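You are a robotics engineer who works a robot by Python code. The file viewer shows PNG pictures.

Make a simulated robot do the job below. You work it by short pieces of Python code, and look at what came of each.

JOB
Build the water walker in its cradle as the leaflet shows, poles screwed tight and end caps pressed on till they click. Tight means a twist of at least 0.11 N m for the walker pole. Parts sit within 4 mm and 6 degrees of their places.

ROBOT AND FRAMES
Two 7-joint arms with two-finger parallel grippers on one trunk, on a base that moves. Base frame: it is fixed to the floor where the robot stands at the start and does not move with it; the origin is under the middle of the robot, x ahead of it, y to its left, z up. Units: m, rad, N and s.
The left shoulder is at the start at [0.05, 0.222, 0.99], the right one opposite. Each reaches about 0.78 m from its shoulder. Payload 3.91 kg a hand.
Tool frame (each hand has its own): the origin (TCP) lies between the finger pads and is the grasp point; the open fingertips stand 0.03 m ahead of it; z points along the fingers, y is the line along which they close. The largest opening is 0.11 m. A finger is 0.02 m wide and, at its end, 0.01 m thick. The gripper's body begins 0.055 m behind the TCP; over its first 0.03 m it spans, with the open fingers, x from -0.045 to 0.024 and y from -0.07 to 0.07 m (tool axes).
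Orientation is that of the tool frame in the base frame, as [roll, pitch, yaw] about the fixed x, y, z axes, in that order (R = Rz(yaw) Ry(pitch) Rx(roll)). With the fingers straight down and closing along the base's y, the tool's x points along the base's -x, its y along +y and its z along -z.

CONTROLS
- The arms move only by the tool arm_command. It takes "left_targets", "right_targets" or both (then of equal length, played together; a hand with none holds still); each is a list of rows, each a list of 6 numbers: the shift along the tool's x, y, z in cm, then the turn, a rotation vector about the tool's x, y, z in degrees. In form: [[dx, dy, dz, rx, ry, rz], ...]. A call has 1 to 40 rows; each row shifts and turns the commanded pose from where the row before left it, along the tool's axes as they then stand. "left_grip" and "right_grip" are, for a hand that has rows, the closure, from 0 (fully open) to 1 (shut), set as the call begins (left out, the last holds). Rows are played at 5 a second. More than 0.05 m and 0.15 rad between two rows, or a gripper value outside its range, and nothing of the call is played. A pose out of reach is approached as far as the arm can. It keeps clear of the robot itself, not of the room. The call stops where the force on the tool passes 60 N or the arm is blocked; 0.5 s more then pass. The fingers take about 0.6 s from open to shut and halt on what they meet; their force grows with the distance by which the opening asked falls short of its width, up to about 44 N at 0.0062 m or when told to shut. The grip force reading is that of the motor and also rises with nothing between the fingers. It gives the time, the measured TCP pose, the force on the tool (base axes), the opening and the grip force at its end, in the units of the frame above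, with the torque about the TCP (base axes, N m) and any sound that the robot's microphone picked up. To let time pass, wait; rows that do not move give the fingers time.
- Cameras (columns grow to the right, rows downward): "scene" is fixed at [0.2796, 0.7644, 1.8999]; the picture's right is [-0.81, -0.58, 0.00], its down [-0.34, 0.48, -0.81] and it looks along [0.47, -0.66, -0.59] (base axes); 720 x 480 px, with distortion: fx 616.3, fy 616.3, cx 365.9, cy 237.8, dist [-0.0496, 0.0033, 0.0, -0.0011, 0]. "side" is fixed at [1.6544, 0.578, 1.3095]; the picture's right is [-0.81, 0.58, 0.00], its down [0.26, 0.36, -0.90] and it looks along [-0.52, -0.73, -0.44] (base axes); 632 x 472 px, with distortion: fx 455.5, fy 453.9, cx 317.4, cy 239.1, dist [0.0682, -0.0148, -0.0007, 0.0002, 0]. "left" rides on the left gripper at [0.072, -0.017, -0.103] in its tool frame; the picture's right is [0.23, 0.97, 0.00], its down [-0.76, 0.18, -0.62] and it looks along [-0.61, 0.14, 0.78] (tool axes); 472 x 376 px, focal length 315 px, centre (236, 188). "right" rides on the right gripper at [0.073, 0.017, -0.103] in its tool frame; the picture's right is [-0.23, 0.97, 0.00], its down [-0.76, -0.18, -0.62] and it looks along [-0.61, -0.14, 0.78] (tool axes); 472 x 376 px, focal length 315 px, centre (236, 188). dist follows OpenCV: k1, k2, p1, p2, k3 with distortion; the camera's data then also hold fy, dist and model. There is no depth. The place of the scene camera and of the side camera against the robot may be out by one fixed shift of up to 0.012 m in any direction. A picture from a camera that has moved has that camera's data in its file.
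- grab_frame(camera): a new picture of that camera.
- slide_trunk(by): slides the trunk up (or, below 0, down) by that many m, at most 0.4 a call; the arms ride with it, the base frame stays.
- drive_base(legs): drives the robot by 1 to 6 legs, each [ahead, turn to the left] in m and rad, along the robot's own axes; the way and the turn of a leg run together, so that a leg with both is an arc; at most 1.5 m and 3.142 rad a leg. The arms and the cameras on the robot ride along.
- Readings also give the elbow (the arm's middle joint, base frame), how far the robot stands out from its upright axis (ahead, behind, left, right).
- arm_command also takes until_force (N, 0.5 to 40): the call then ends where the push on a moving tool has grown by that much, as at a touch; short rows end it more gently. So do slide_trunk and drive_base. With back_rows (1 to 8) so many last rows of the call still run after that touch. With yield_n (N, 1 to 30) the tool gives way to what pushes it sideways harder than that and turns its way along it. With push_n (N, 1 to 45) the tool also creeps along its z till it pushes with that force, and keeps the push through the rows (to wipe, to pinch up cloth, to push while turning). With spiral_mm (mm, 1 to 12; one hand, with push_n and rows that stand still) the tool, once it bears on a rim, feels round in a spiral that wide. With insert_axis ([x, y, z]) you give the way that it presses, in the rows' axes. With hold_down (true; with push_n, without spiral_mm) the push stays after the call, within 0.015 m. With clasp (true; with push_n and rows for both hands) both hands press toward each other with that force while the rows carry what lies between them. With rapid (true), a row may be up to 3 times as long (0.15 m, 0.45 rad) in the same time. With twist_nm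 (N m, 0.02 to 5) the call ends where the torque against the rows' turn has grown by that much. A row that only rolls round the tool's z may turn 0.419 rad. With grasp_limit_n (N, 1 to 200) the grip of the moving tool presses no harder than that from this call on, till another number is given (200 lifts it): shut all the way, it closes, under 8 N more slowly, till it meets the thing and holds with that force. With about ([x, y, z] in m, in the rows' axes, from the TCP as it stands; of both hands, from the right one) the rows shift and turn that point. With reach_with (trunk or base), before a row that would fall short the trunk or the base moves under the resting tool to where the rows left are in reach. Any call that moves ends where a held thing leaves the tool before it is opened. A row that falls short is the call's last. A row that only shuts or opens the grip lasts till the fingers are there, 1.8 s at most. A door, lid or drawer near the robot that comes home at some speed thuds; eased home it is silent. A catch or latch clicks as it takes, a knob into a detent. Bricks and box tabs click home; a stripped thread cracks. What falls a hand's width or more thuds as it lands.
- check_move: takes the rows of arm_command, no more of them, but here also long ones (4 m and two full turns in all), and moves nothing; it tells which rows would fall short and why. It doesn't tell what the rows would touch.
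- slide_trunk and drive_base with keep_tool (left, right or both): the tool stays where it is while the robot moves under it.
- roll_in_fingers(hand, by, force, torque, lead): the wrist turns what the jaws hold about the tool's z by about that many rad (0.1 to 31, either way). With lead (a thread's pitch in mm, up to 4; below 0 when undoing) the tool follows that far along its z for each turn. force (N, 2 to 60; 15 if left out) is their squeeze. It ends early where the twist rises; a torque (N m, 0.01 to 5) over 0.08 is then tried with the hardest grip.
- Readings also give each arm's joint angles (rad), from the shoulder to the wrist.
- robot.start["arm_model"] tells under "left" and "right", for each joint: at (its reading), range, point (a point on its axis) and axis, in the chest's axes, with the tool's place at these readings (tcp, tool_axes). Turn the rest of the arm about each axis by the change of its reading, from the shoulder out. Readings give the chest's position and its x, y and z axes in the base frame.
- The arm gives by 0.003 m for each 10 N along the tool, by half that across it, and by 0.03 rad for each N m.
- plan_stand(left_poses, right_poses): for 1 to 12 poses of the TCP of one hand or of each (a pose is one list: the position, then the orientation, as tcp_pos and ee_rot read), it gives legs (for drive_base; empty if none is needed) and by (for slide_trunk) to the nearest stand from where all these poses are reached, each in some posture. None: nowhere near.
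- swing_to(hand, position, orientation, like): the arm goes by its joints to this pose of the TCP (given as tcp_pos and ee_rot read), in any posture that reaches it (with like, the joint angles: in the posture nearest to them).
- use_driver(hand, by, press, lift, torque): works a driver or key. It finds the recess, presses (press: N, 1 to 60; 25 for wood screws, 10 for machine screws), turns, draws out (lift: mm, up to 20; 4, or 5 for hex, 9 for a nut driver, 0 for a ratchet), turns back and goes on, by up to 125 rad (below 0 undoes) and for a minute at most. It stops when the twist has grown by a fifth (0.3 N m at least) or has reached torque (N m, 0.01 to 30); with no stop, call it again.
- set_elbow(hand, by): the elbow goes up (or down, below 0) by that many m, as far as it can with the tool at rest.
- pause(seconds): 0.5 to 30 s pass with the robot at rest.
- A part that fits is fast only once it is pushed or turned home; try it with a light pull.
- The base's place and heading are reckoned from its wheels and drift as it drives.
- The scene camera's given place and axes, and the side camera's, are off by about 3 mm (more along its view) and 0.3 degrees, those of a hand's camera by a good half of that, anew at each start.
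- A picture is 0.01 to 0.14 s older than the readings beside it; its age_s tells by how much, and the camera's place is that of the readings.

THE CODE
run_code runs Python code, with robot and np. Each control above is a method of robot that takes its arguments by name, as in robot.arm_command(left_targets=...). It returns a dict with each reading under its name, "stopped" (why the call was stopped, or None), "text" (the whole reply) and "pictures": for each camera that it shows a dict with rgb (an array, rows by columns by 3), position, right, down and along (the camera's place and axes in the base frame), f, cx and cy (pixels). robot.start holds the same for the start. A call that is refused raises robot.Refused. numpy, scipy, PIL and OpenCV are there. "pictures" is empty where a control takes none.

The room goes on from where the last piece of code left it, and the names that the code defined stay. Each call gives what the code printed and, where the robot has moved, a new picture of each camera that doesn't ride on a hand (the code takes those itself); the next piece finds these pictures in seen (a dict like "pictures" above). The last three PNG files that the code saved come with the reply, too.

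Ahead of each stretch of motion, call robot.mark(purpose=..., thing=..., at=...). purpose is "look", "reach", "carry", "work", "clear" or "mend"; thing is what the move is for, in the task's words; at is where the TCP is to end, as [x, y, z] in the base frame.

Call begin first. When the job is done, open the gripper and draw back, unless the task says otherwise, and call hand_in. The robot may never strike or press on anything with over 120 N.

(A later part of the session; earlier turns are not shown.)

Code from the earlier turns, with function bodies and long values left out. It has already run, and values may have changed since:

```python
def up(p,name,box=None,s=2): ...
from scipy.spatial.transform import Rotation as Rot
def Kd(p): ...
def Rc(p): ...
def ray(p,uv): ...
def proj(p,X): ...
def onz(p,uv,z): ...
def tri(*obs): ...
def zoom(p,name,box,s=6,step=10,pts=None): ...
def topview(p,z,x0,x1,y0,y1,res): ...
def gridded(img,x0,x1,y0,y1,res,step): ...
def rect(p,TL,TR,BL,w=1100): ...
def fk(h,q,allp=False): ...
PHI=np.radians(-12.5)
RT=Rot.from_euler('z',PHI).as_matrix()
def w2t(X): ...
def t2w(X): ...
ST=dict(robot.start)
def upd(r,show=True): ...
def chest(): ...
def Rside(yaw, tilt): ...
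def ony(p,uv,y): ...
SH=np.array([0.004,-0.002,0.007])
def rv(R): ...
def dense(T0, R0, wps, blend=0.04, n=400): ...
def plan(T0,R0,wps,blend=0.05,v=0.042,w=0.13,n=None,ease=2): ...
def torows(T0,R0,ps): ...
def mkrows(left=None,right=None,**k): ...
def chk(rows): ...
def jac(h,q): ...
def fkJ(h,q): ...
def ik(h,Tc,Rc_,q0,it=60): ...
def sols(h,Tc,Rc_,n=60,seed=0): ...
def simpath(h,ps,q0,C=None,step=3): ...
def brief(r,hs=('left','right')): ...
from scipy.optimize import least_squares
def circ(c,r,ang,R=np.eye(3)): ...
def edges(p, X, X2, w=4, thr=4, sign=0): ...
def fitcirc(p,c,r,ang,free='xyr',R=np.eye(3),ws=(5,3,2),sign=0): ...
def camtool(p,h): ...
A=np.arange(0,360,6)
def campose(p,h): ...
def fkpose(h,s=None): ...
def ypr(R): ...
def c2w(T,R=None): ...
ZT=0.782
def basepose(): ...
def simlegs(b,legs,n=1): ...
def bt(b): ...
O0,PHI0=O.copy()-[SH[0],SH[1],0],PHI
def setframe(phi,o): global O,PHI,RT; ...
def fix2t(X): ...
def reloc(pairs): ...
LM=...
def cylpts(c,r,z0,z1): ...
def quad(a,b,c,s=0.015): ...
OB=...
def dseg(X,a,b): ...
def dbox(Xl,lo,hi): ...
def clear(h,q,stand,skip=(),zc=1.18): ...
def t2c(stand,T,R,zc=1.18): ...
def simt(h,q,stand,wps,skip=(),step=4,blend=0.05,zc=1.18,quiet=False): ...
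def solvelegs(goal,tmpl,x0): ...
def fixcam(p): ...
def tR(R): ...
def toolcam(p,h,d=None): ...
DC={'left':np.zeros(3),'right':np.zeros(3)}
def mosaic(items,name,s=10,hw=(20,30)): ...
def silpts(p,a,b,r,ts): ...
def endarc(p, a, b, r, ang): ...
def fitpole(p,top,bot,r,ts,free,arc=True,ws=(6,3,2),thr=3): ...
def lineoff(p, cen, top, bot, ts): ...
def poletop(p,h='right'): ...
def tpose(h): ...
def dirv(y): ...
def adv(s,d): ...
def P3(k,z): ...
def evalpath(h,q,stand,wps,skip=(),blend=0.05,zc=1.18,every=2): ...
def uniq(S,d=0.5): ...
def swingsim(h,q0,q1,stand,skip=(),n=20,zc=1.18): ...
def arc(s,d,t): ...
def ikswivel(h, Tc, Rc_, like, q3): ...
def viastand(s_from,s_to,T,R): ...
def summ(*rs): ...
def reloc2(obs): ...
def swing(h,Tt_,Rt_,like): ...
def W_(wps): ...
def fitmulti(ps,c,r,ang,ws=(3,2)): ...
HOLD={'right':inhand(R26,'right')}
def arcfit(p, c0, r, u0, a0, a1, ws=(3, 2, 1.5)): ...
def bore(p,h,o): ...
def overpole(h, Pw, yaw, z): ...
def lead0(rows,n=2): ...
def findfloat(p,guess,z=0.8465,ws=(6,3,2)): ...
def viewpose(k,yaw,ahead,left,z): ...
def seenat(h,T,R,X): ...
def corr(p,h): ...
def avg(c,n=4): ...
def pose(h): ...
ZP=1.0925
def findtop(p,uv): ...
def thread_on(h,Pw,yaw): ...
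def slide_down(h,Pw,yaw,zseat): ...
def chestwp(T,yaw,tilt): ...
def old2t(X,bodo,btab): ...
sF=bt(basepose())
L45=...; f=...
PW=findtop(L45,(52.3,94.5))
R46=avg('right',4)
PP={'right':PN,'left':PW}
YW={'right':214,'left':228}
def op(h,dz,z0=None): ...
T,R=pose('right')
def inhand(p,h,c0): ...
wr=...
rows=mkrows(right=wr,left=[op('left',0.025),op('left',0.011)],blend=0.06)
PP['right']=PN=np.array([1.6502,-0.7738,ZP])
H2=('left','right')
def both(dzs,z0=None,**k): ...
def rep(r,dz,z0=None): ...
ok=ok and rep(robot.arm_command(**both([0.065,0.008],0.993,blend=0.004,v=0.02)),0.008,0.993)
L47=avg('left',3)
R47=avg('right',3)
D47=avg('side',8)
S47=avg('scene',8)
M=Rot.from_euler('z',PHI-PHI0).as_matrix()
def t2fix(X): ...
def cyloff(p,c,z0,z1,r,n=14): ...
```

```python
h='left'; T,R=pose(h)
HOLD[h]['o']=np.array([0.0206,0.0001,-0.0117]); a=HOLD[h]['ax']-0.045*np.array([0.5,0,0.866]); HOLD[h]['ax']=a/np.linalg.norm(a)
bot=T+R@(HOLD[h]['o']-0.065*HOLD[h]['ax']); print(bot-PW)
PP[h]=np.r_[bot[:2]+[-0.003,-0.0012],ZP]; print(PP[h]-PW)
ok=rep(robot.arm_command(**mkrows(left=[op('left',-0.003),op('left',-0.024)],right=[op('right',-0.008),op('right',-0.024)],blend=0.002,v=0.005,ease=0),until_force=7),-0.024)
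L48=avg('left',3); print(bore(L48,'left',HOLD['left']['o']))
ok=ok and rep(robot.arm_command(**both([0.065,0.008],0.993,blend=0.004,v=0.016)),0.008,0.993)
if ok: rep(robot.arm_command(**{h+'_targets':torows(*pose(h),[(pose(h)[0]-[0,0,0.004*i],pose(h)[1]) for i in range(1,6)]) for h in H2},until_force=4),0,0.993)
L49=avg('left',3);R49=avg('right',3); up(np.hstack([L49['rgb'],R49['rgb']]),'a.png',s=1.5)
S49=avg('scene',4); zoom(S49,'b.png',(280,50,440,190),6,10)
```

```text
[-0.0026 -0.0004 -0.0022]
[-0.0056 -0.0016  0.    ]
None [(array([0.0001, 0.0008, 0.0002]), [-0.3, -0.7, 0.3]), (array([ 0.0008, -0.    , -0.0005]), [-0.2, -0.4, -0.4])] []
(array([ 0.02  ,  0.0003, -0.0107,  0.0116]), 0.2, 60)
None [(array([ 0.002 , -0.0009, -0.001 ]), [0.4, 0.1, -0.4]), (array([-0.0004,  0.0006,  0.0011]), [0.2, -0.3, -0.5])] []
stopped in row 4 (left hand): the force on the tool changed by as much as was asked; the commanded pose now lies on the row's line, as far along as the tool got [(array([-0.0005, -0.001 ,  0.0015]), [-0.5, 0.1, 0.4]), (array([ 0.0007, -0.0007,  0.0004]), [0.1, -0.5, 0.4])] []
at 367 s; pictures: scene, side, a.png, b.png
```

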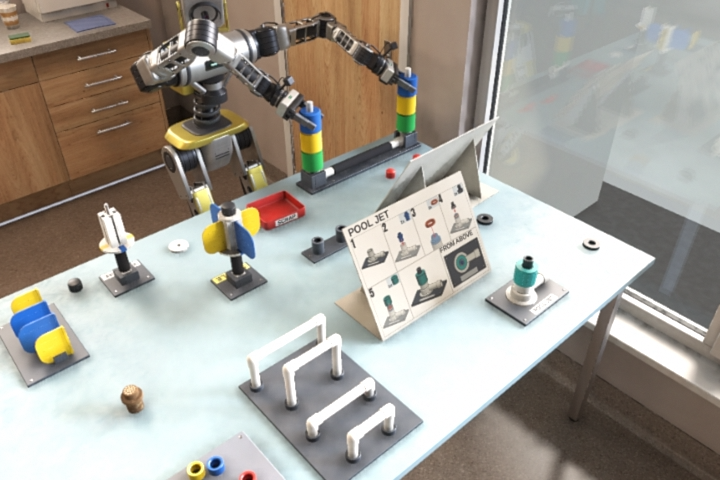

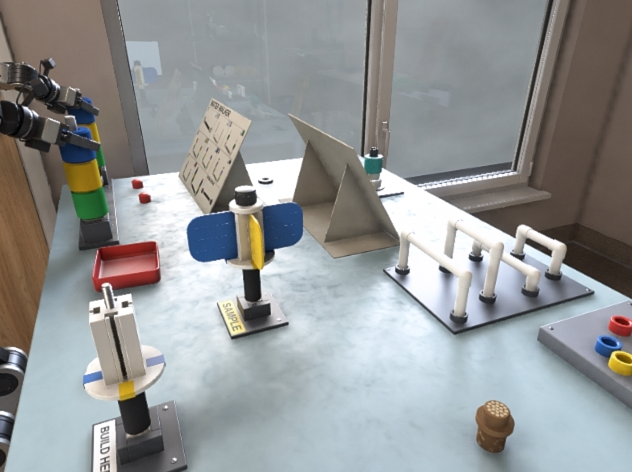

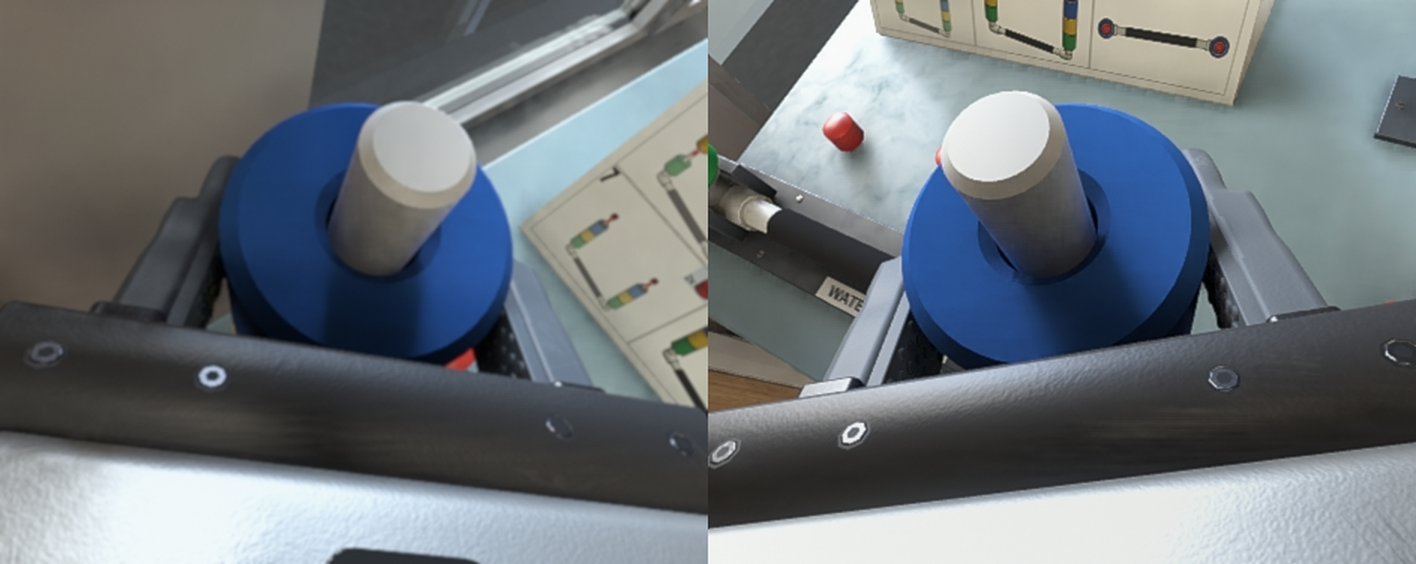

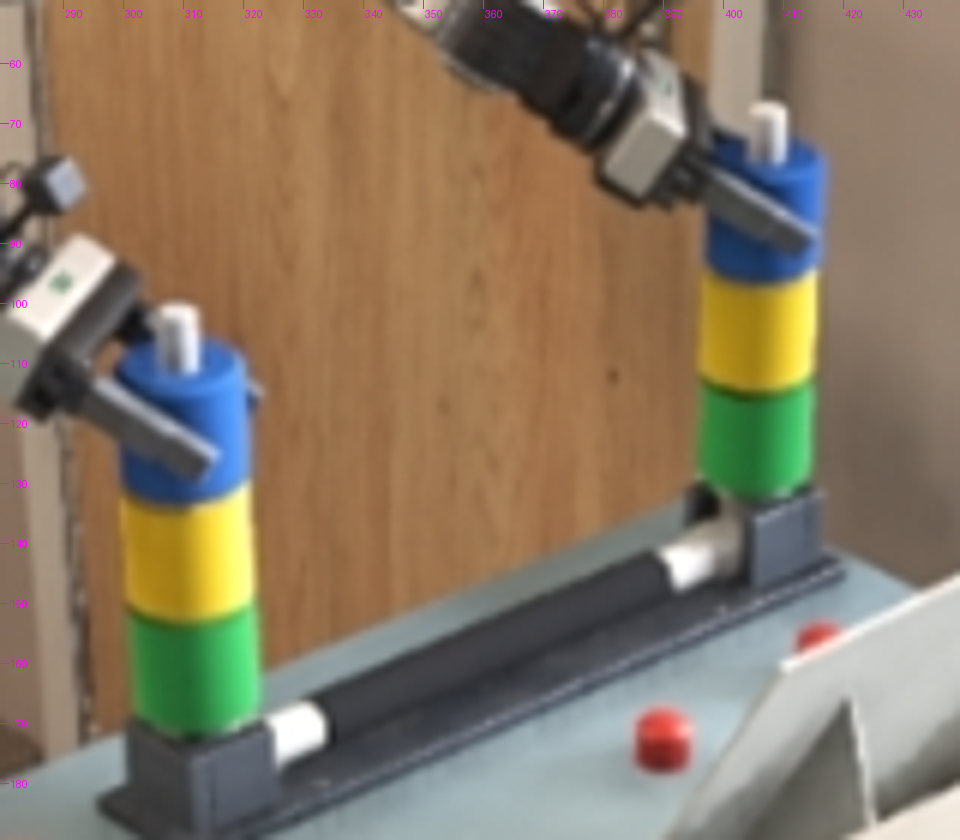

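```python
for h,p,uv in(('left',L49,(281,98)),('right',R49,(194,91))):
    x=fitcirc(p,onz(p,uv,ZP),0.0087,A,free='xyz',ws=(4,2,2)); y=fitcirc(p,onz(p,uv,ZP),0.0087,A,free='xyr',ws=(4,2,2)); print(h,x,y,PP[h])
OB['fN']=cylpts(LM['N'],0.035,0.85,1.063);OB['fW']=cylpts(LM['W'],0.035,0.85,1.063)
OB['leafWb']=np.vstack([quad([0.549,0.132,0.785],[0.60,0.132,1.0],[0.57,0.132,0.785]),quad([0.535,0.385,0.785],[0.59,0.385,1.0],[0.56,0.385,0.785])])
TL_=chestwp([0.44,0.19,-0.01],-15,65); TR_=chestwp([0.40,-0.12,-0.01],25,65)
Wp={}
for h,Tq in(('left',TL_),('right',TR_)):
    Tt,Rt=tpose(h); Wp[h]=[(Tt-dirv(YW[h])*0.03+[0,0,0.13],Rt),Tq]
QT={h:simt(h,np.array(ST[h+'_joint angles']),sF,Wp[h],skip=('fW','fN'),quiet=True,blend=0.05) for h in H2}
def ringpose(k,yaw,tilt,dz=0):
    R=Rside(yaw,tilt); t=np.radians(tilt)
    tip=np.array([LM[k][0],LM[k][1],ZT+0.002+0.01*np.cos(t)+dz])+dirv(yaw)*0.004*np.cos(t)/0.42
    return tip-R[:,2]*0.03,R
for name,sA,sB,kl,kr,yl,yr in[('one',[-0.27,0.49,-58],[-0.27,0.49,-25],'W1','W2',-45,0),('two',[-0.36,0.55,-65],[-0.25,0.50,28],'W2','W1',-72,0)]:
    print(name,[clear(h,QT[h],s) for h in H2 for s in(sA,sB)])
    simt('left',QT['left'],sA,[ringpose(kl,yl,65,0.28),ringpose(kl,yl,65)],quiet=True)
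    simt('right',QT['right'],sB,[ringpose(kr,yr,65,0.28),ringpose(kr,yr,65)],quiet=True)
```

```text
left (array([ 1.6308, -1.216 ,  1.0919,  0.0087]), 0.41, 58) (array([ 1.6313, -1.2157,  1.0925,  0.0086]), 0.41, 58) [ 1.6313 -1.215   1.0925]
right (array([ 1.65  , -0.7753,  1.09  ,  0.0087]), 0.21, 59) (array([ 1.6515, -0.7735,  1.0925,  0.0083]), 0.21, 59) [ 1.6502 -0.7738  1.0925]
15 end [ 2.    0.94 -1.52  1.99  1.65 -1.53 -2.33] elbow [0.22 0.45 0.08] maxerr 0.000 margin 0.29 jump 0.12 (0.026, 'pW/body', 0)
11 end [ 2.64  0.67 -2.21  2.09  2.03 -1.02 -2.4 ] elbow [ 0.18 -0.4   0.21] maxerr 0.000 margin 0.25 jump 0.27 (0.025, 'pN/body', 0)
one [(0.232, 'leafJ/upper'), (0.193, 'leafJ/fing'), (0.15, 'wall/fing'), (0.124, 'wall/upper')]
17 end [ 1.22  0.74 -1.66  0.64  1.61 -0.74 -2.98] elbow [ 0.27  0.41 -0.08] maxerr 0.000 margin 0.02 jump 0.18 (0.039, 'leafJ/fore', 16)
13 end [ 1.68  0.45 -2.5   1.37  1.61 -0.34 -2.58] elbow [ 0.32 -0.34  0.01] maxerr 0.000 margin 0.06 jump 0.13 (0.094, 'wall/upper', 6)
two [(0.278, 'jet/upper'), (0.356, 'leafJ/fing'), (0.202, 'wall/fing'), (0.23, 'leafJ/fing')]
14 end [ 1.27  0.54 -1.71  0.85  1.43 -0.76 -2.86] elbow [ 0.3   0.36 -0.08] maxerr 0.000 margin 0.15 jump 0.19 (0.117, 'jet/fore', 13)
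20 end [ 1.62  1.06 -2.5   1.08  1.84 -0.43 -2.64] elbow [ 0.21 -0.48 -0.01] maxerr 0.000 margin 0.00 jump 0.16 (0.064, 'leafJ/fing', 9)
at 367 s; pictures: none, as the robot has not moved
```

```python
reloc([(LM['N'],[1.6505,-0.7742]),(LM['W'],[1.6313,-1.2157])]); sF=bt(basepose())
TL_=chestwp([0.45,0.22,0.0],10,65); TR_=chestwp([0.43,-0.2,0.0],-5,65)
for h,Tq in(('left',TL_),('right',TR_)):
    Tt,Rt=tpose(h); Wp[h]=[(Tt-dirv(YW[h])*0.03+[0,0,0.135],Rt),Tq]
QT={h:simt(h,np.array(ST[h+'_joint angles']),sF,Wp[h],skip=('fW','fN'),quiet=True,blend=0.05) for h in H2}
rows=lead0(mkrows(left=W_(Wp['left']),right=W_(Wp['right']),blend=0.05))
legs=[[-0.11,-1.68],[1.08,0],[1.02,1.66],[0.72,0],[0.80,1.30]]
tb=np.array([bt(b) for b in simlegs(basepose(),legs,10)]); print(tb[9::10]); print([min(clear(h,QT[h],s) for s in tb) for h in H2])
robot.mark(purpose='clear',thing='blue floats',at=t2w(TR_[0]).tolist())
if chk(rows):
    r=brief(robot.arm_command(**rows,left_grip=0.15,right_grip=0.15))
    if not r['stopped']:
        L50=avg('left',3)
        robot.mark(purpose='reach',thing='black ring',at=t2w(LM['W2']).tolist())
        brief(robot.drive_base(legs=legs),[]); print(bt(basepose()))
        L51=avg('left',3);R51=avg('right',3)
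        zoom(L51,'a.png',(0,0,472,280),3,20,pts=proj(L51,[t2w(LM[k]) for k in ['hp2','box2','hp4']])); zoom(R51,'b.png',(0,0,472,280),2,20,pts=proj(R51,[t2w([0.068,1.635,0])]))
```

```text
res [[-0.0, -0.0006], [0.0, 0.0006]] phi -2.28 base [  1.3863   0.6341 181.9858]
13 end [ 2.01  0.9  -1.51  1.94  1.56 -1.7  -1.95] elbow [0.23 0.44 0.09] maxerr 0.000 margin 0.29 jump 0.14 (0.028, 'pW/body', 0)
13 end [ 2.7   0.72 -2.33  2.02  1.93 -1.18 -2.04] elbow [ 0.16 -0.41  0.2 ] maxerr 0.000 margin 0.23 jump 0.21 (0.026, 'pN/body', 0)
[[  1.4538   0.5638  85.7289]
 [  1.5343   1.6408  85.7289]
 [  0.9125   2.3009 180.8399]
 [  0.1926   2.2904 180.8399]
 [ -0.3937   1.8309 255.3244]]
[(0.09, 'pN/upper'), (0.219, 'sample/fing')]
15 rows: every row is in reach
t: 370.5
left_tcp_pos: [1.5982, -0.8675, 1.1795]
left_ee_rot: [3.139, -0.436, -2.967]
left_contact_force: [-0.7, 0.1, -0.6]
left_moment: [0.0, 0.01, 0.0]
left_grip_width: 0.0936
left_grasp_force: 0.1
left_joint angles: [2.016, 0.913, -1.508, 1.95, 1.571, -1.7, -1.944]
left_elbow: [1.8175, -1.0914, 1.2655]
right_tcp_pos: [1.6146, -0.4474, 1.1778]
right_ee_rot: [3.14, -0.44, 3.053]
right_contact_force: [-0.5, 0.1, 0.1]
right_moment: [-0.02, 0.04, 0.0]
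right_grip_width: 0.0931
right_grasp_force: 0.1
right_joint angles: [2.527, 0.812, -2.105, 2.009, 1.819, -1.337, -1.997]
right_elbow: [1.8632, -0.2187, 1.3556]
left joints allow a turn about the tool's z of: [1.047, -4.887]
right joints allow a turn about the tool's z of: [5.061, -1.047]
robot x, y, heading: [2.0451, -0.6467, 3.136]
stands out: [0.487, 0.293, 0.508, 0.496]
chest position: [2.0461, -0.6481, 1.1791]
t: 392.6
robot x, y, heading: [0.2084, 0.4653, -1.821]
stands out: [0.486, 0.293, 0.508, 0.496]
chest position: [0.2093, 0.467, 1.1794]
cut short: leg 3, 5
[  -0.4936    1.6752 -102.1042]
at 393 s; pictures: scene, side, a.png, b.png
```

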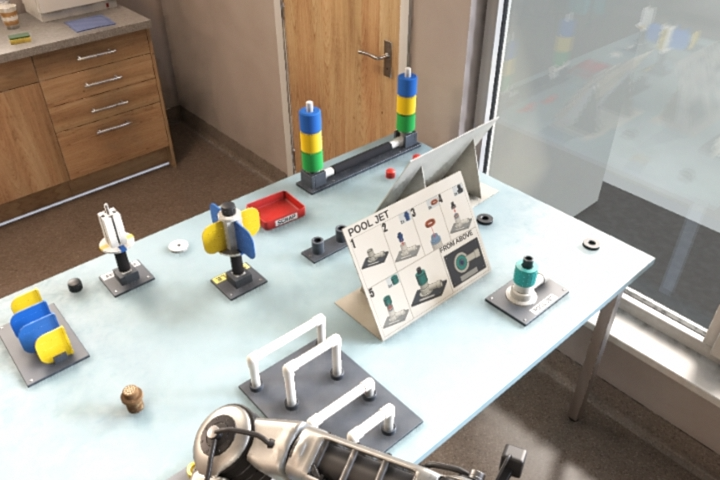

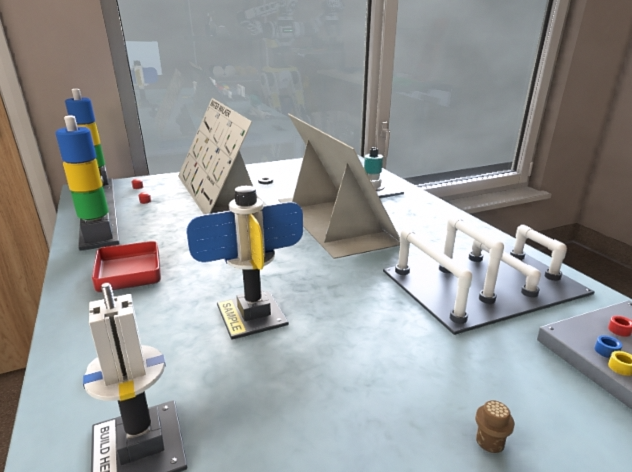

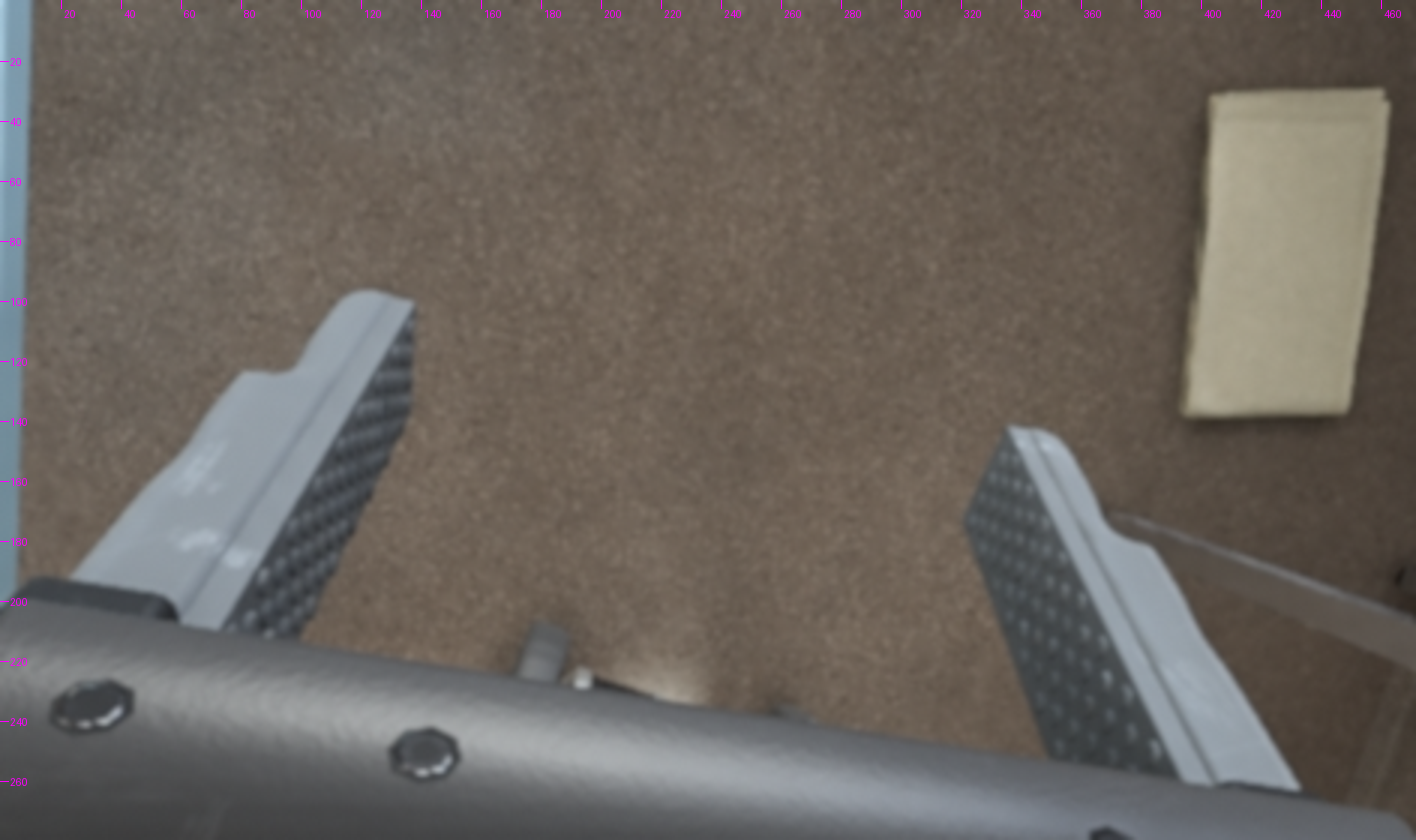

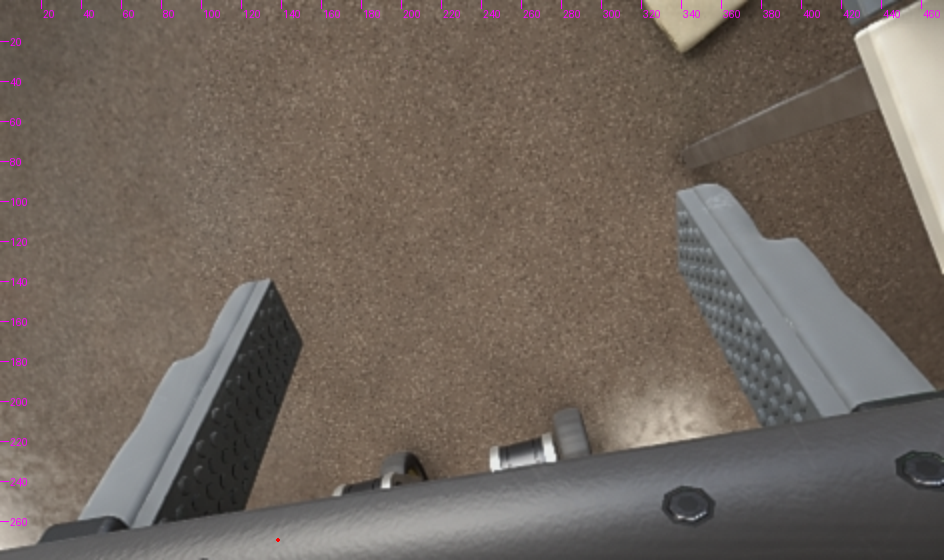

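```python
e1=onz(L51,(10,2),0.762);e2=onz(L51,(6,190),0.762); m=onz(L51,(403,31),0.024); print(w2t(e1),w2t(e2),w2t(m))
S51=avg('scene',2); el=np.array(ST['left_elbow']); et=fix2t(onz(S51,(226,446),el[2]+0.007)); cam=L51['position']-L51['along']*0.012; ct=fix2t(onz(S51,(514,462),cam[2]+0.007)); print(et,w2t(el),ct,w2t(cam))
d=e2-e1; phi=np.arctan2(d[1],d[0])-np.pi/2; Rz=Rot.from_euler('z',phi).as_matrix()
setframe(phi,cam-Rz@ct); print(np.degrees(phi),bt(basepose()),w2t(e1),w2t(m),w2t(el))
sA=np.array([-0.36,0.56,-62])
legs,tb=solvelegs(sA,lambda x:[[x[0],x[1]],[0.3,x[2]]],[0.9,0.3,0.4]); print(tb[::2].round(2))
print([min(clear(h,np.array(ST[h+'_joint angles']),s) for s in tb) for h in H2])
```

```text
[-0.0529  1.0665  0.762 ] [-0.0503  1.3544  0.762 ] [-1.0814  0.7361  0.024 ]
[-0.0448  1.4066  1.2652] [-0.1053  1.3597  1.2652] [-0.3033  1.2044  1.3181] [-0.3507  1.1646  1.3181]
-2.7983449990951317 [  -0.4508    1.7137 -101.5839] [-0.0045  1.109   0.762 ] [-1.03    0.7693  0.024 ] [-0.0596  1.4017  1.2652]
[[0.877, 0.386], [0.3, 0.305]] [[-0.459, 0.842, -79.452], [-0.36, 0.56, -62.0]]
[[ -0.47   1.63 -99.37]
 [ -0.49   1.45 -94.94]
 [ -0.5    1.28 -90.52]
 [ -0.49   1.1  -86.09]
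 [ -0.47   0.93 -81.66]
 [ -0.45   0.81 -77.71]
 [ -0.44   0.75 -74.22]
 [ -0.42   0.7  -70.73]
 [ -0.4    0.64 -67.24]
 [ -0.37   0.59 -63.75]]
[(0.254, 'jet/fing'), (0.163, 'wall/cam')]
at 393 s; pictures: none, as the robot has not moved
```

```python
import inspect
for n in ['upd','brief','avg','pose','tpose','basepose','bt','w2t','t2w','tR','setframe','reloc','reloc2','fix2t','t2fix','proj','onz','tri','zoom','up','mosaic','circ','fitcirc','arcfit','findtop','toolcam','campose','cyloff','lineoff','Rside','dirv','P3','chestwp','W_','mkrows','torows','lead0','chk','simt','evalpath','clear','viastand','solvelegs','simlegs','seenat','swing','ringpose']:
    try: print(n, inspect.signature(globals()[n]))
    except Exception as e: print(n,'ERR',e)
print(legs, bt(basepose()))
print(LM)
print(list(ST.keys()))
```

```text
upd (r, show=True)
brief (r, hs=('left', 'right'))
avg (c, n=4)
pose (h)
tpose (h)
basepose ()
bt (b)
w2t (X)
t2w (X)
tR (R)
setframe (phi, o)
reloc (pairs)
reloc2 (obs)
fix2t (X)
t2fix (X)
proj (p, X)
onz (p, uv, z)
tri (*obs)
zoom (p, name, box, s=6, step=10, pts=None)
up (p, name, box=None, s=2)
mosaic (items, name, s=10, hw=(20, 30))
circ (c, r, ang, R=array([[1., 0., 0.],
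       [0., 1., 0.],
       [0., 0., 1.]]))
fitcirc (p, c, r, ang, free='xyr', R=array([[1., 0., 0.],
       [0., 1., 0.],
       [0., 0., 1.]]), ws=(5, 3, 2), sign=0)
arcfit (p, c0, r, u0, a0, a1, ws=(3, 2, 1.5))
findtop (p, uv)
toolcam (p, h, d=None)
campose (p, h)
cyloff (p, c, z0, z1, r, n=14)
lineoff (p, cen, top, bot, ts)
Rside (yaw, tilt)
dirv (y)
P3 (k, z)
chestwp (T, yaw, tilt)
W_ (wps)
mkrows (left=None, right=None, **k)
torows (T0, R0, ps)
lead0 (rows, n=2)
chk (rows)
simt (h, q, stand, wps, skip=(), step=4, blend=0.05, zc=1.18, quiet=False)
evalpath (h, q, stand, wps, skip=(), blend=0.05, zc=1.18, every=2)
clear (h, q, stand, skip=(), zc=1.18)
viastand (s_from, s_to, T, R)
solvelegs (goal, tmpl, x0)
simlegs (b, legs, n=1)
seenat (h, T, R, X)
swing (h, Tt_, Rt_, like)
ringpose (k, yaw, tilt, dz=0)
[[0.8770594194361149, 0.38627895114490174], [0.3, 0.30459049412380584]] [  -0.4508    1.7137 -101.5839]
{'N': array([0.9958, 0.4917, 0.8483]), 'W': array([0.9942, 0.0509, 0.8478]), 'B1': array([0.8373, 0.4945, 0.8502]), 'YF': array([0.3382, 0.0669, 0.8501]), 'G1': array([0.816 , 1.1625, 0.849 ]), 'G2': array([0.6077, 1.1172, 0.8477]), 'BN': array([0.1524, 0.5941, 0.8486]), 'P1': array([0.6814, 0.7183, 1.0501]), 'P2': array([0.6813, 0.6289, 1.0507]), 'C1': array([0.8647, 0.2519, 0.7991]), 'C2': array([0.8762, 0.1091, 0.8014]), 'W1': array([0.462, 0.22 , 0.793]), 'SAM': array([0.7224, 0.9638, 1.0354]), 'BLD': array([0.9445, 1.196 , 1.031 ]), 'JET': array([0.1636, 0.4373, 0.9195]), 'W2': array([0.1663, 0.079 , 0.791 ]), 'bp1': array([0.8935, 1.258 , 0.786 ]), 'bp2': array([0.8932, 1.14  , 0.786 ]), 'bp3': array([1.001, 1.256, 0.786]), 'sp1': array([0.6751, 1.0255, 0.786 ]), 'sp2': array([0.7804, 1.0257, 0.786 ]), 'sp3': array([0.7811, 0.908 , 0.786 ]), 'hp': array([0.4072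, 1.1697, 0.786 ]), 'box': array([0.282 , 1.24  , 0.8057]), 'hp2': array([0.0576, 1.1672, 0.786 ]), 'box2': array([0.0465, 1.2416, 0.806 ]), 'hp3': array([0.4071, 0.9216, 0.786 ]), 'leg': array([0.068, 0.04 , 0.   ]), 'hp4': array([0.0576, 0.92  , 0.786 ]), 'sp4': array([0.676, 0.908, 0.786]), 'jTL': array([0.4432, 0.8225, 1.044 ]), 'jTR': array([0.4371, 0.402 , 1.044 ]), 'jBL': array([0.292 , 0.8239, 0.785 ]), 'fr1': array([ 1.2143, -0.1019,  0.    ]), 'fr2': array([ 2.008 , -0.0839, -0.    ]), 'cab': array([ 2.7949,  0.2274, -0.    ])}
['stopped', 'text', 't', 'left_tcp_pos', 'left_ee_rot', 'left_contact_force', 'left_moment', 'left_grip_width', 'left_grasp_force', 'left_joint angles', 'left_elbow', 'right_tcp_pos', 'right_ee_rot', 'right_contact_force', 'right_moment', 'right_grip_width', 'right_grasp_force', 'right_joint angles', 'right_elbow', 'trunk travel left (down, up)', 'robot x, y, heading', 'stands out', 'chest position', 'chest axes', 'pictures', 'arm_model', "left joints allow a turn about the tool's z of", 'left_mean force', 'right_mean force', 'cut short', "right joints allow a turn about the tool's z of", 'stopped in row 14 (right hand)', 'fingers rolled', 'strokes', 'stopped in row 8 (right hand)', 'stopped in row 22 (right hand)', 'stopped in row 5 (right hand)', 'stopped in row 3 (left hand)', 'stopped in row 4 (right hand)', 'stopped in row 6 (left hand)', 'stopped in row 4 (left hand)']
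at 393 s; pictures: none, as the robot has not moved
```

```python
T,R=ringpose('W2',-45,65,0)[:2] if len(ringpose('W2',-45,65,0))>=2 else None
print(T,R)
robot.mark(purpose='reach',thing='black ring',at=[float(x) for x in t2w(T)])
r=robot.drive_base(legs=[[float(a),float(b)] for a,b in legs]); upd(r)
print(bt(basepose()))
pL=avg('left'); pR=avg('right')
up(pL,'L.png'); up(pR,'R.png')
```

```text
[0.1602 0.0851 0.8154] [[ 0.6409 -0.7071  0.2988]
 [-0.6409 -0.7071 -0.2988]
 [ 0.4226  0.     -0.9063]]
t: 399.4
left_tcp_pos: [0.6292, -0.9769, 1.1789]
left_ee_rot: [3.138, -0.436, -0.972]
left_contact_force: [-0.7, 0.8, -0.6]
left_moment: [0.02, -0.02, -0.02]
left_grip_width: 0.0936
left_grasp_force: 0.0
left_joint angles: [2.012, 0.915, -1.503, 1.953, 1.569, -1.702, -1.943]
left_elbow: [0.7437, -0.6891, 1.2652]
right_tcp_pos: [0.2395, -1.1351, 1.1801]
right_ee_rot: [3.139, -0.441, -1.235]
right_contact_force: [0.4, -0.4, 0.0]
right_moment: [0.0, -0.02, -0.02]
right_grip_width: 0.0931
right_grasp_force: 0.2
right_joint angles: [2.524, 0.815, -2.098, 2.011, 1.815, -1.34, -1.993]
right_elbow: [-0.0688, -1.001, 1.3492]
trunk travel left (down, up): [-0.421, 0.061]
robot x, y, heading: [0.2431, -0.6576, -1.147]
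stands out: [0.486, 0.293, 0.508, 0.496]
chest position: [0.245, -0.6591, 1.179]
chest axes: [[0.4074, -0.9132, -0.0001], [0.9132, 0.4074, 0.0], [0.0001, -0.0001, 1.0]]
[ -0.3601   0.5907 -63.1589]
at 399 s; pictures: scene, side, L.png, R.png
```

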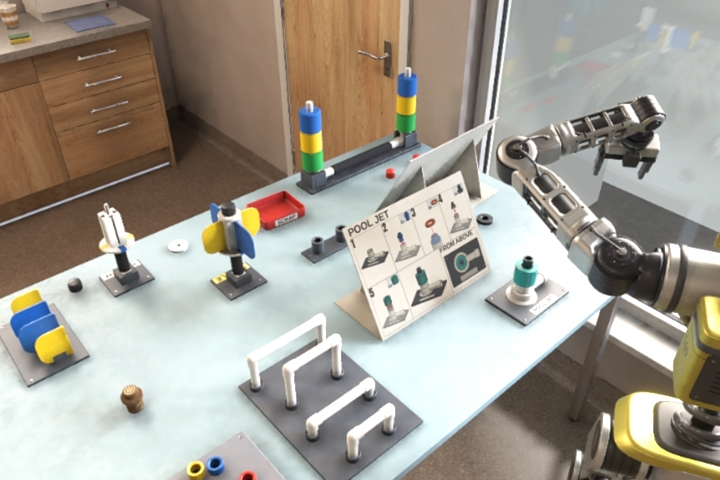

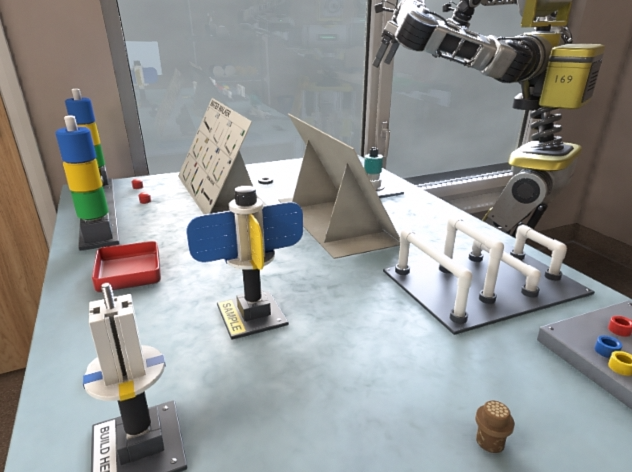

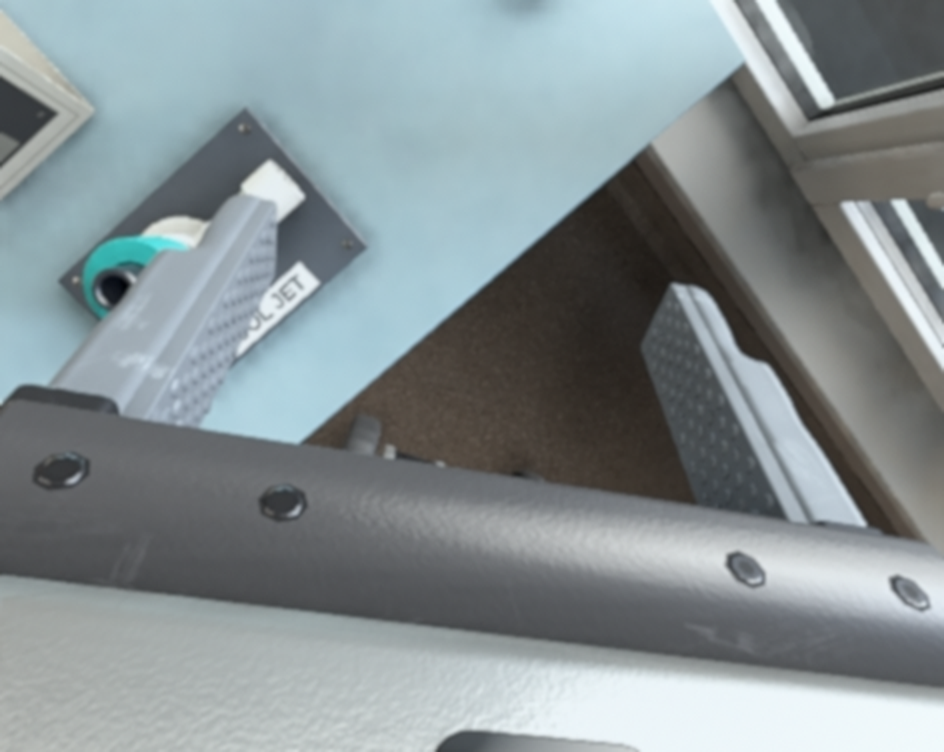

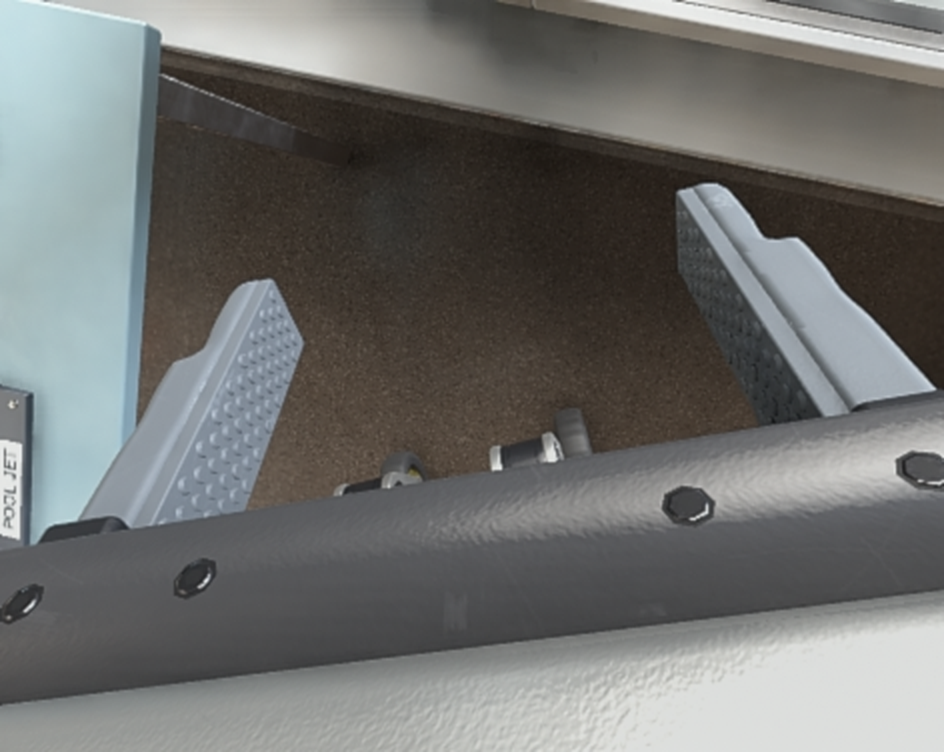

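```python
for nm,p in (('L',pL),('R',pR)):
    for k,X in (('JET',LM['JET']),('leg',LM['leg']),('corner',np.array([0,0,.782])),('jBR',np.array([0.286,0.403,0.785])),('W2',LM['W2'])):
        print(nm,k,np.round(proj(p,t2w(X))*2,1))
print(w2t(onz(pL,(59,143),0.9195)), w2t(onz(pL,(47,54),0.785)), w2t(onz(pR,(74,11.5),0.782)), w2t(onz(pR,(175,80),0)))
for uv in ((151,221),(250,137),(325,72),(372,32)): print(w2t(onz(pL,uv,0.782)))
for uv in ((74,20),(70,100),(62,215),(10,0.5)): print(w2t(onz(pR,uv,0.782)))
```

```text
L JET [[ 97.5 265.9]]
L leg [[499.3 131.6]]
L corner [[732.3  38.7]]
L jBR [[83.4 93. ]]
L W2 [[525.5 -83.4]]
R JET [[-209.9  556.6]]
R leg [[335.7 157.4]]
R corner [[123.3  24.9]]
R jBR [[-171.8  428.4]]
R W2 [[-78.8  93.4]]
[0.1484 0.4376 0.9195] [0.2744 0.4051 0.785 ] [-0.0203 -0.0045  0.782 ] [0.0384 0.0401 0.    ]
[-0.0126  0.4802  0.782 ]
[-0.0175  0.258   0.782 ]
[-0.0194  0.0983  0.782 ]
[-0.0213  0.003   0.782 ]
[-0.0209  0.0078  0.782 ]
[-0.0194  0.1325  0.782 ]
[-0.0124  0.3429  0.782 ]
[ 0.0868 -0.0046  0.782 ]
at 399 s; pictures: none, as the robot has not moved
```

```python
reloc2([(pL,(59,143),LM['JET']),(pL,(47,54),np.array([0.286,0.403,0.785])),(pR,(74,11.5),np.array([0.0,0.0,.782])),(pR,(175,80),LM['leg'])])
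st=bt(basepose()); print(st)
print(tpose('left')); print(tpose('right'))
print(chestwp((0.45,0.22,0),10,65))
T,R=ringpose('W2',-45,65,0)
wps=[tpose('left'),(T+np.array([0,0,0.09]),R),(T,R)]
res=simt('left',ST['left_joint angles'],st,wps)
print(res)
```

```text
res [ 0.1 -0.9  3.5  0.2 -1.8  3.2 -3.  -0.5] shift [-0.0134  0.0037 -0.0068] base [ -0.3466   0.5877 -62.7669]
[ -0.3466   0.5877 -62.7669]
(array([0.0539, 0.2926, 1.1797]), array([[ 0.5526, -0.7939,  0.2538],
       [-0.719 , -0.6081, -0.3366],
       [ 0.4215,  0.0035, -0.9068]]))
(array([-0.3257,  0.115 ,  1.1802]), array([[ 0.3437, -0.9252,  0.161 ],
       [-0.8368, -0.3796, -0.3945],
       [ 0.4261,  0.0009, -0.9047]]))
(array([0.0549, 0.2883, 1.179 ]), array([[ 0.5484, -0.7962,  0.2556],
       [-0.7216, -0.6051, -0.3364],
       [ 0.4225,  0.    , -0.9064]]))
   0 [ 1.99  0.91 -1.52  1.94  1.54 -1.68 -1.94] e 0.000 [0.23 0.44 0.08] (0.238, 'jet/fing')
   4 [ 1.75  0.76 -1.66  1.66  1.31 -1.41 -1.99] e 0.000 [0.28 0.41 0.04] (0.197, 'jet/fing')
   8 [ 1.49  0.43 -1.71  0.99  1.25 -1.12 -2.17] e 0.000 [ 0.33  0.33 -0.02] (0.174, 'wall/fing')
   12 [ 1.25  0.09 -1.67  0.28  1.32 -0.86 -2.49] e 0.000 [ 0.33  0.23 -0.1 ] (0.145, 'jet/upper')
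13 end [ 1.25  0.09 -1.67  0.28  1.32 -0.86 -2.49] elbow [ 0.33  0.23 -0.1 ] maxerr 0.000 margin 0.25 jump 0.23 (0.141, 'jet/upper', 11)
[ 1.2488  0.0937 -1.6661  0.2822  1.3247 -0.8603 -2.4912]
at 399 s; pictures: none, as the robot has not moved
```

```python
T,R=ringpose('W2',-45,65,0)
rows=mkrows(left=W_([(T+np.array([0,0,0.04]),R),(T,R)]))
print(chk(rows))
rows=mkrows(left=W_([(T+np.array([0,0,0.04]),R)]))
print({k:len(v) for k,v in rows.items()})
print(np.round(rows['left_targets'],2))
```

```text
13 rows: every row is in reach
True
{'left_targets': 12}
[[ 0.24  0.14  1.3   0.11  0.   -0.23]
 [ 0.47  0.28  2.61  0.22  0.01 -0.45]
 [ 0.71  0.44  3.91  0.34  0.01 -0.68]
 [ 0.7   0.47  3.9   0.34  0.01 -0.68]
 [ 0.69  0.5   3.9   0.34  0.01 -0.68]
 [ 0.69  0.53  3.9   0.34  0.01 -0.68]
 [ 0.68  0.56  3.9   0.34  0.01 -0.68]
 [ 0.67  0.59  3.89  0.34  0.01 -0.68]
 [ 0.67  0.62  3.89  0.34  0.01 -0.68]
 [ 0.66  0.65  3.88  0.34  0.01 -0.68]
 [ 0.43  0.46  2.59  0.22  0.01 -0.45]
 [ 0.21  0.24  1.29  0.11  0.   -0.23]]
at 399 s; pictures: scene, side
```

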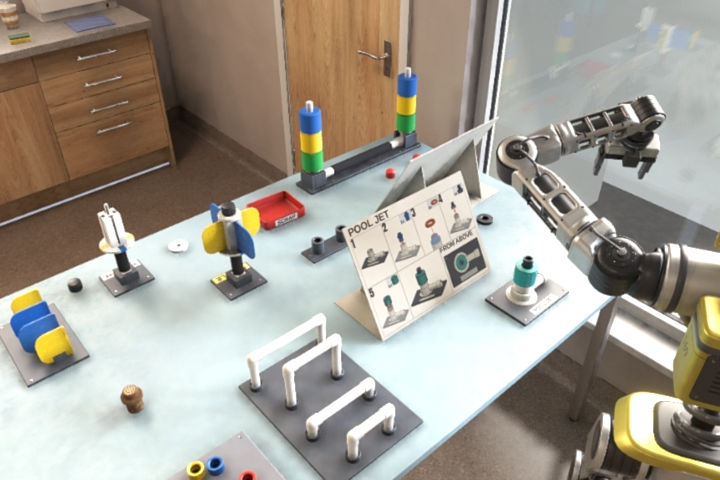

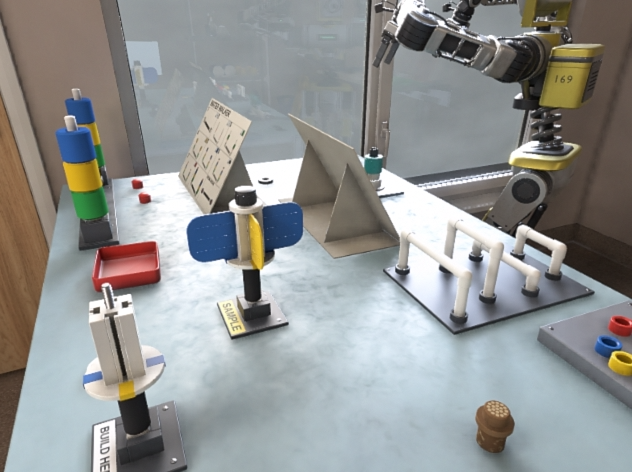

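```python
robot.mark(purpose='reach',thing='black ring',at=[float(x) for x in t2w(T)])
r=robot.arm_command(**rows,left_grip=0.3); upd(r,False); brief(r,('left',))
pL=avg('left')
c=np.array([*LM['W2'][:2],0.793])
zoom(pL,'L.png',(120,40,360,230),4,20,pts=proj(pL,circ(t2w(c),0.026,A)))
print(tpose('left'))
```

```text
t: 402.3
left_tcp_pos: [0.7248, -1.1891, 0.8539]
left_ee_rot: [-3.141, -0.441, -0.843]
left_contact_force: [0.8, 0.4, 0.3]
left_moment: [-0.01, 0.03, 0.0]
left_grip_width: 0.0773
left_grasp_force: 0.0
left_joint angles: [1.328, 0.234, -1.681, 0.565, 1.26, -0.948, -2.346]
left_elbow: [0.6271, -0.8532, 1.1061]
left joints allow a turn about the tool's z of: [0.698, -5.411]
robot x, y, heading: [0.2431, -0.6577, -1.147]
stands out: [0.715, 0.293, 0.332, 0.496]
chest position: [0.2443, -0.6603, 1.1795]
(array([0.1616, 0.0867, 0.8544]), array([[ 0.6383, -0.7082,  0.3017],
       [-0.6395, -0.706 , -0.3042],
       [ 0.4285,  0.0013, -0.9036]]))
at 402 s; pictures: scene, side, L.png
```

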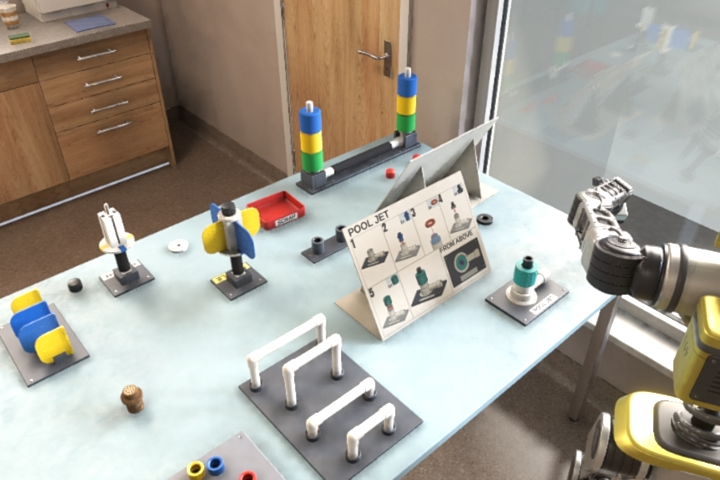

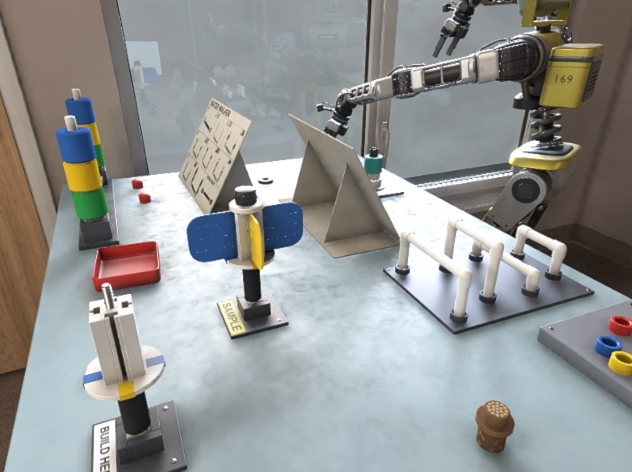

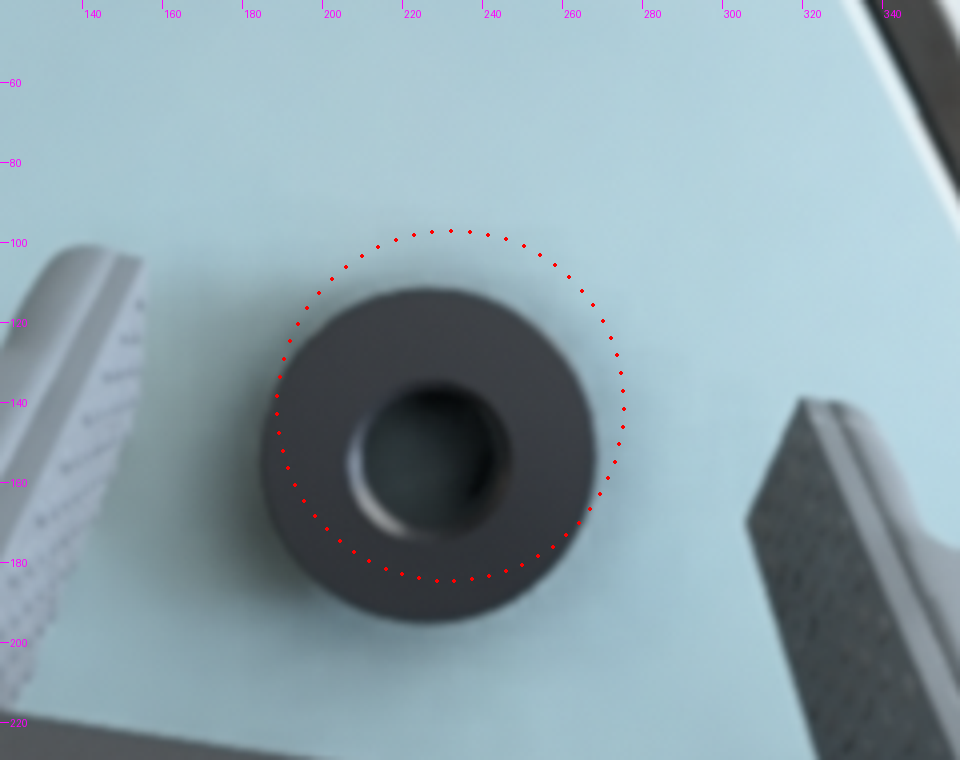

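```python
c0=onz(pL,(226.5,153),0.793)
f=fitcirc(pL,c0,0.025,A); print(f, w2t(f[0]))
f2=fitcirc(pL,c0,0.0122,A,ws=(2,1.5)); print(f2, w2t(f2[0]))
zoom(pL,'L.png',(170,100,290,210),8,10,pts=np.vstack([proj(pL,circ(f[0],f[1],A)),proj(pL,circ(f2[0],f2[1],A))]))
print(w2t(pL['position']))
ps=avg('side',6); zoom(ps,'S.png',(250,168,280,192),24,2,pts=np.vstack([proj(ps,t2fix(circ(np.array([.462,.22,z]),0.025,A))) for z in (0.782,0.793)]))
pc=avg('scene',6); zoom(pc,'C.png',(470,206,500,232),24,2,pts=np.vstack([proj(pc,t2fix(circ(np.array([.462,.22,z]),0.025,A))) for z in (0.782,0.793)]))
```

```text
Traceback (most recent call last):
  File "code95", line 2, in <module>
    f=fitcirc(pL,c0,0.025,A); print(f, w2t(f[0]))
                                       ~~~^^^^^^
  File "code6", line 4, in w2t
    def w2t(X): return (np.array(X,float)-O)@RT
                        ~~~~~~~~~~~~~~~~~^~
ValueError: operands could not be broadcast together with shapes (4,) (3,)
at 402 s; pictures: none, as the robot has not moved
```

```python
f=fitcirc(pL,c0,0.025,A); print(f); f=f[0]; print(w2t(f[:3]))
f2=fitcirc(pL,c0,0.0122,A,ws=(2,1.5))[0]; print(f2, w2t(f2[:3]))
zoom(pL,'L.png',(170,100,290,210),8,10,pts=np.vstack([proj(pL,circ(f[:3],f[3],A)),proj(pL,circ(f2[:3],f2[3],A))]))
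print(w2t(pL['position']))
ps=avg('side',6); zoom(ps,'S.png',(250,168,280,192),24,2,pts=np.vstack([proj(ps,t2fix(circ(np.array([.462,.22,z]),0.025,A))) for z in (0.782,0.793)]))
pc=avg('scene',6); zoom(pc,'C.png',(470,206,500,232),24,2,pts=np.vstack([proj(pc,t2fix(circ(np.array([.462,.22,z]),0.025,A))) for z in (0.782,0.793)]))
```

```text
(array([ 0.7248, -1.1884,  0.793 ,  0.0254]), 0.16, 60)
[0.162 0.086 0.793]
[ 0.7249 -1.1884  0.793   0.0122] [0.162 0.086 0.793]
[0.1909 0.0828 0.9815]
at 402 s; pictures: L.png, S.png, C.png
```

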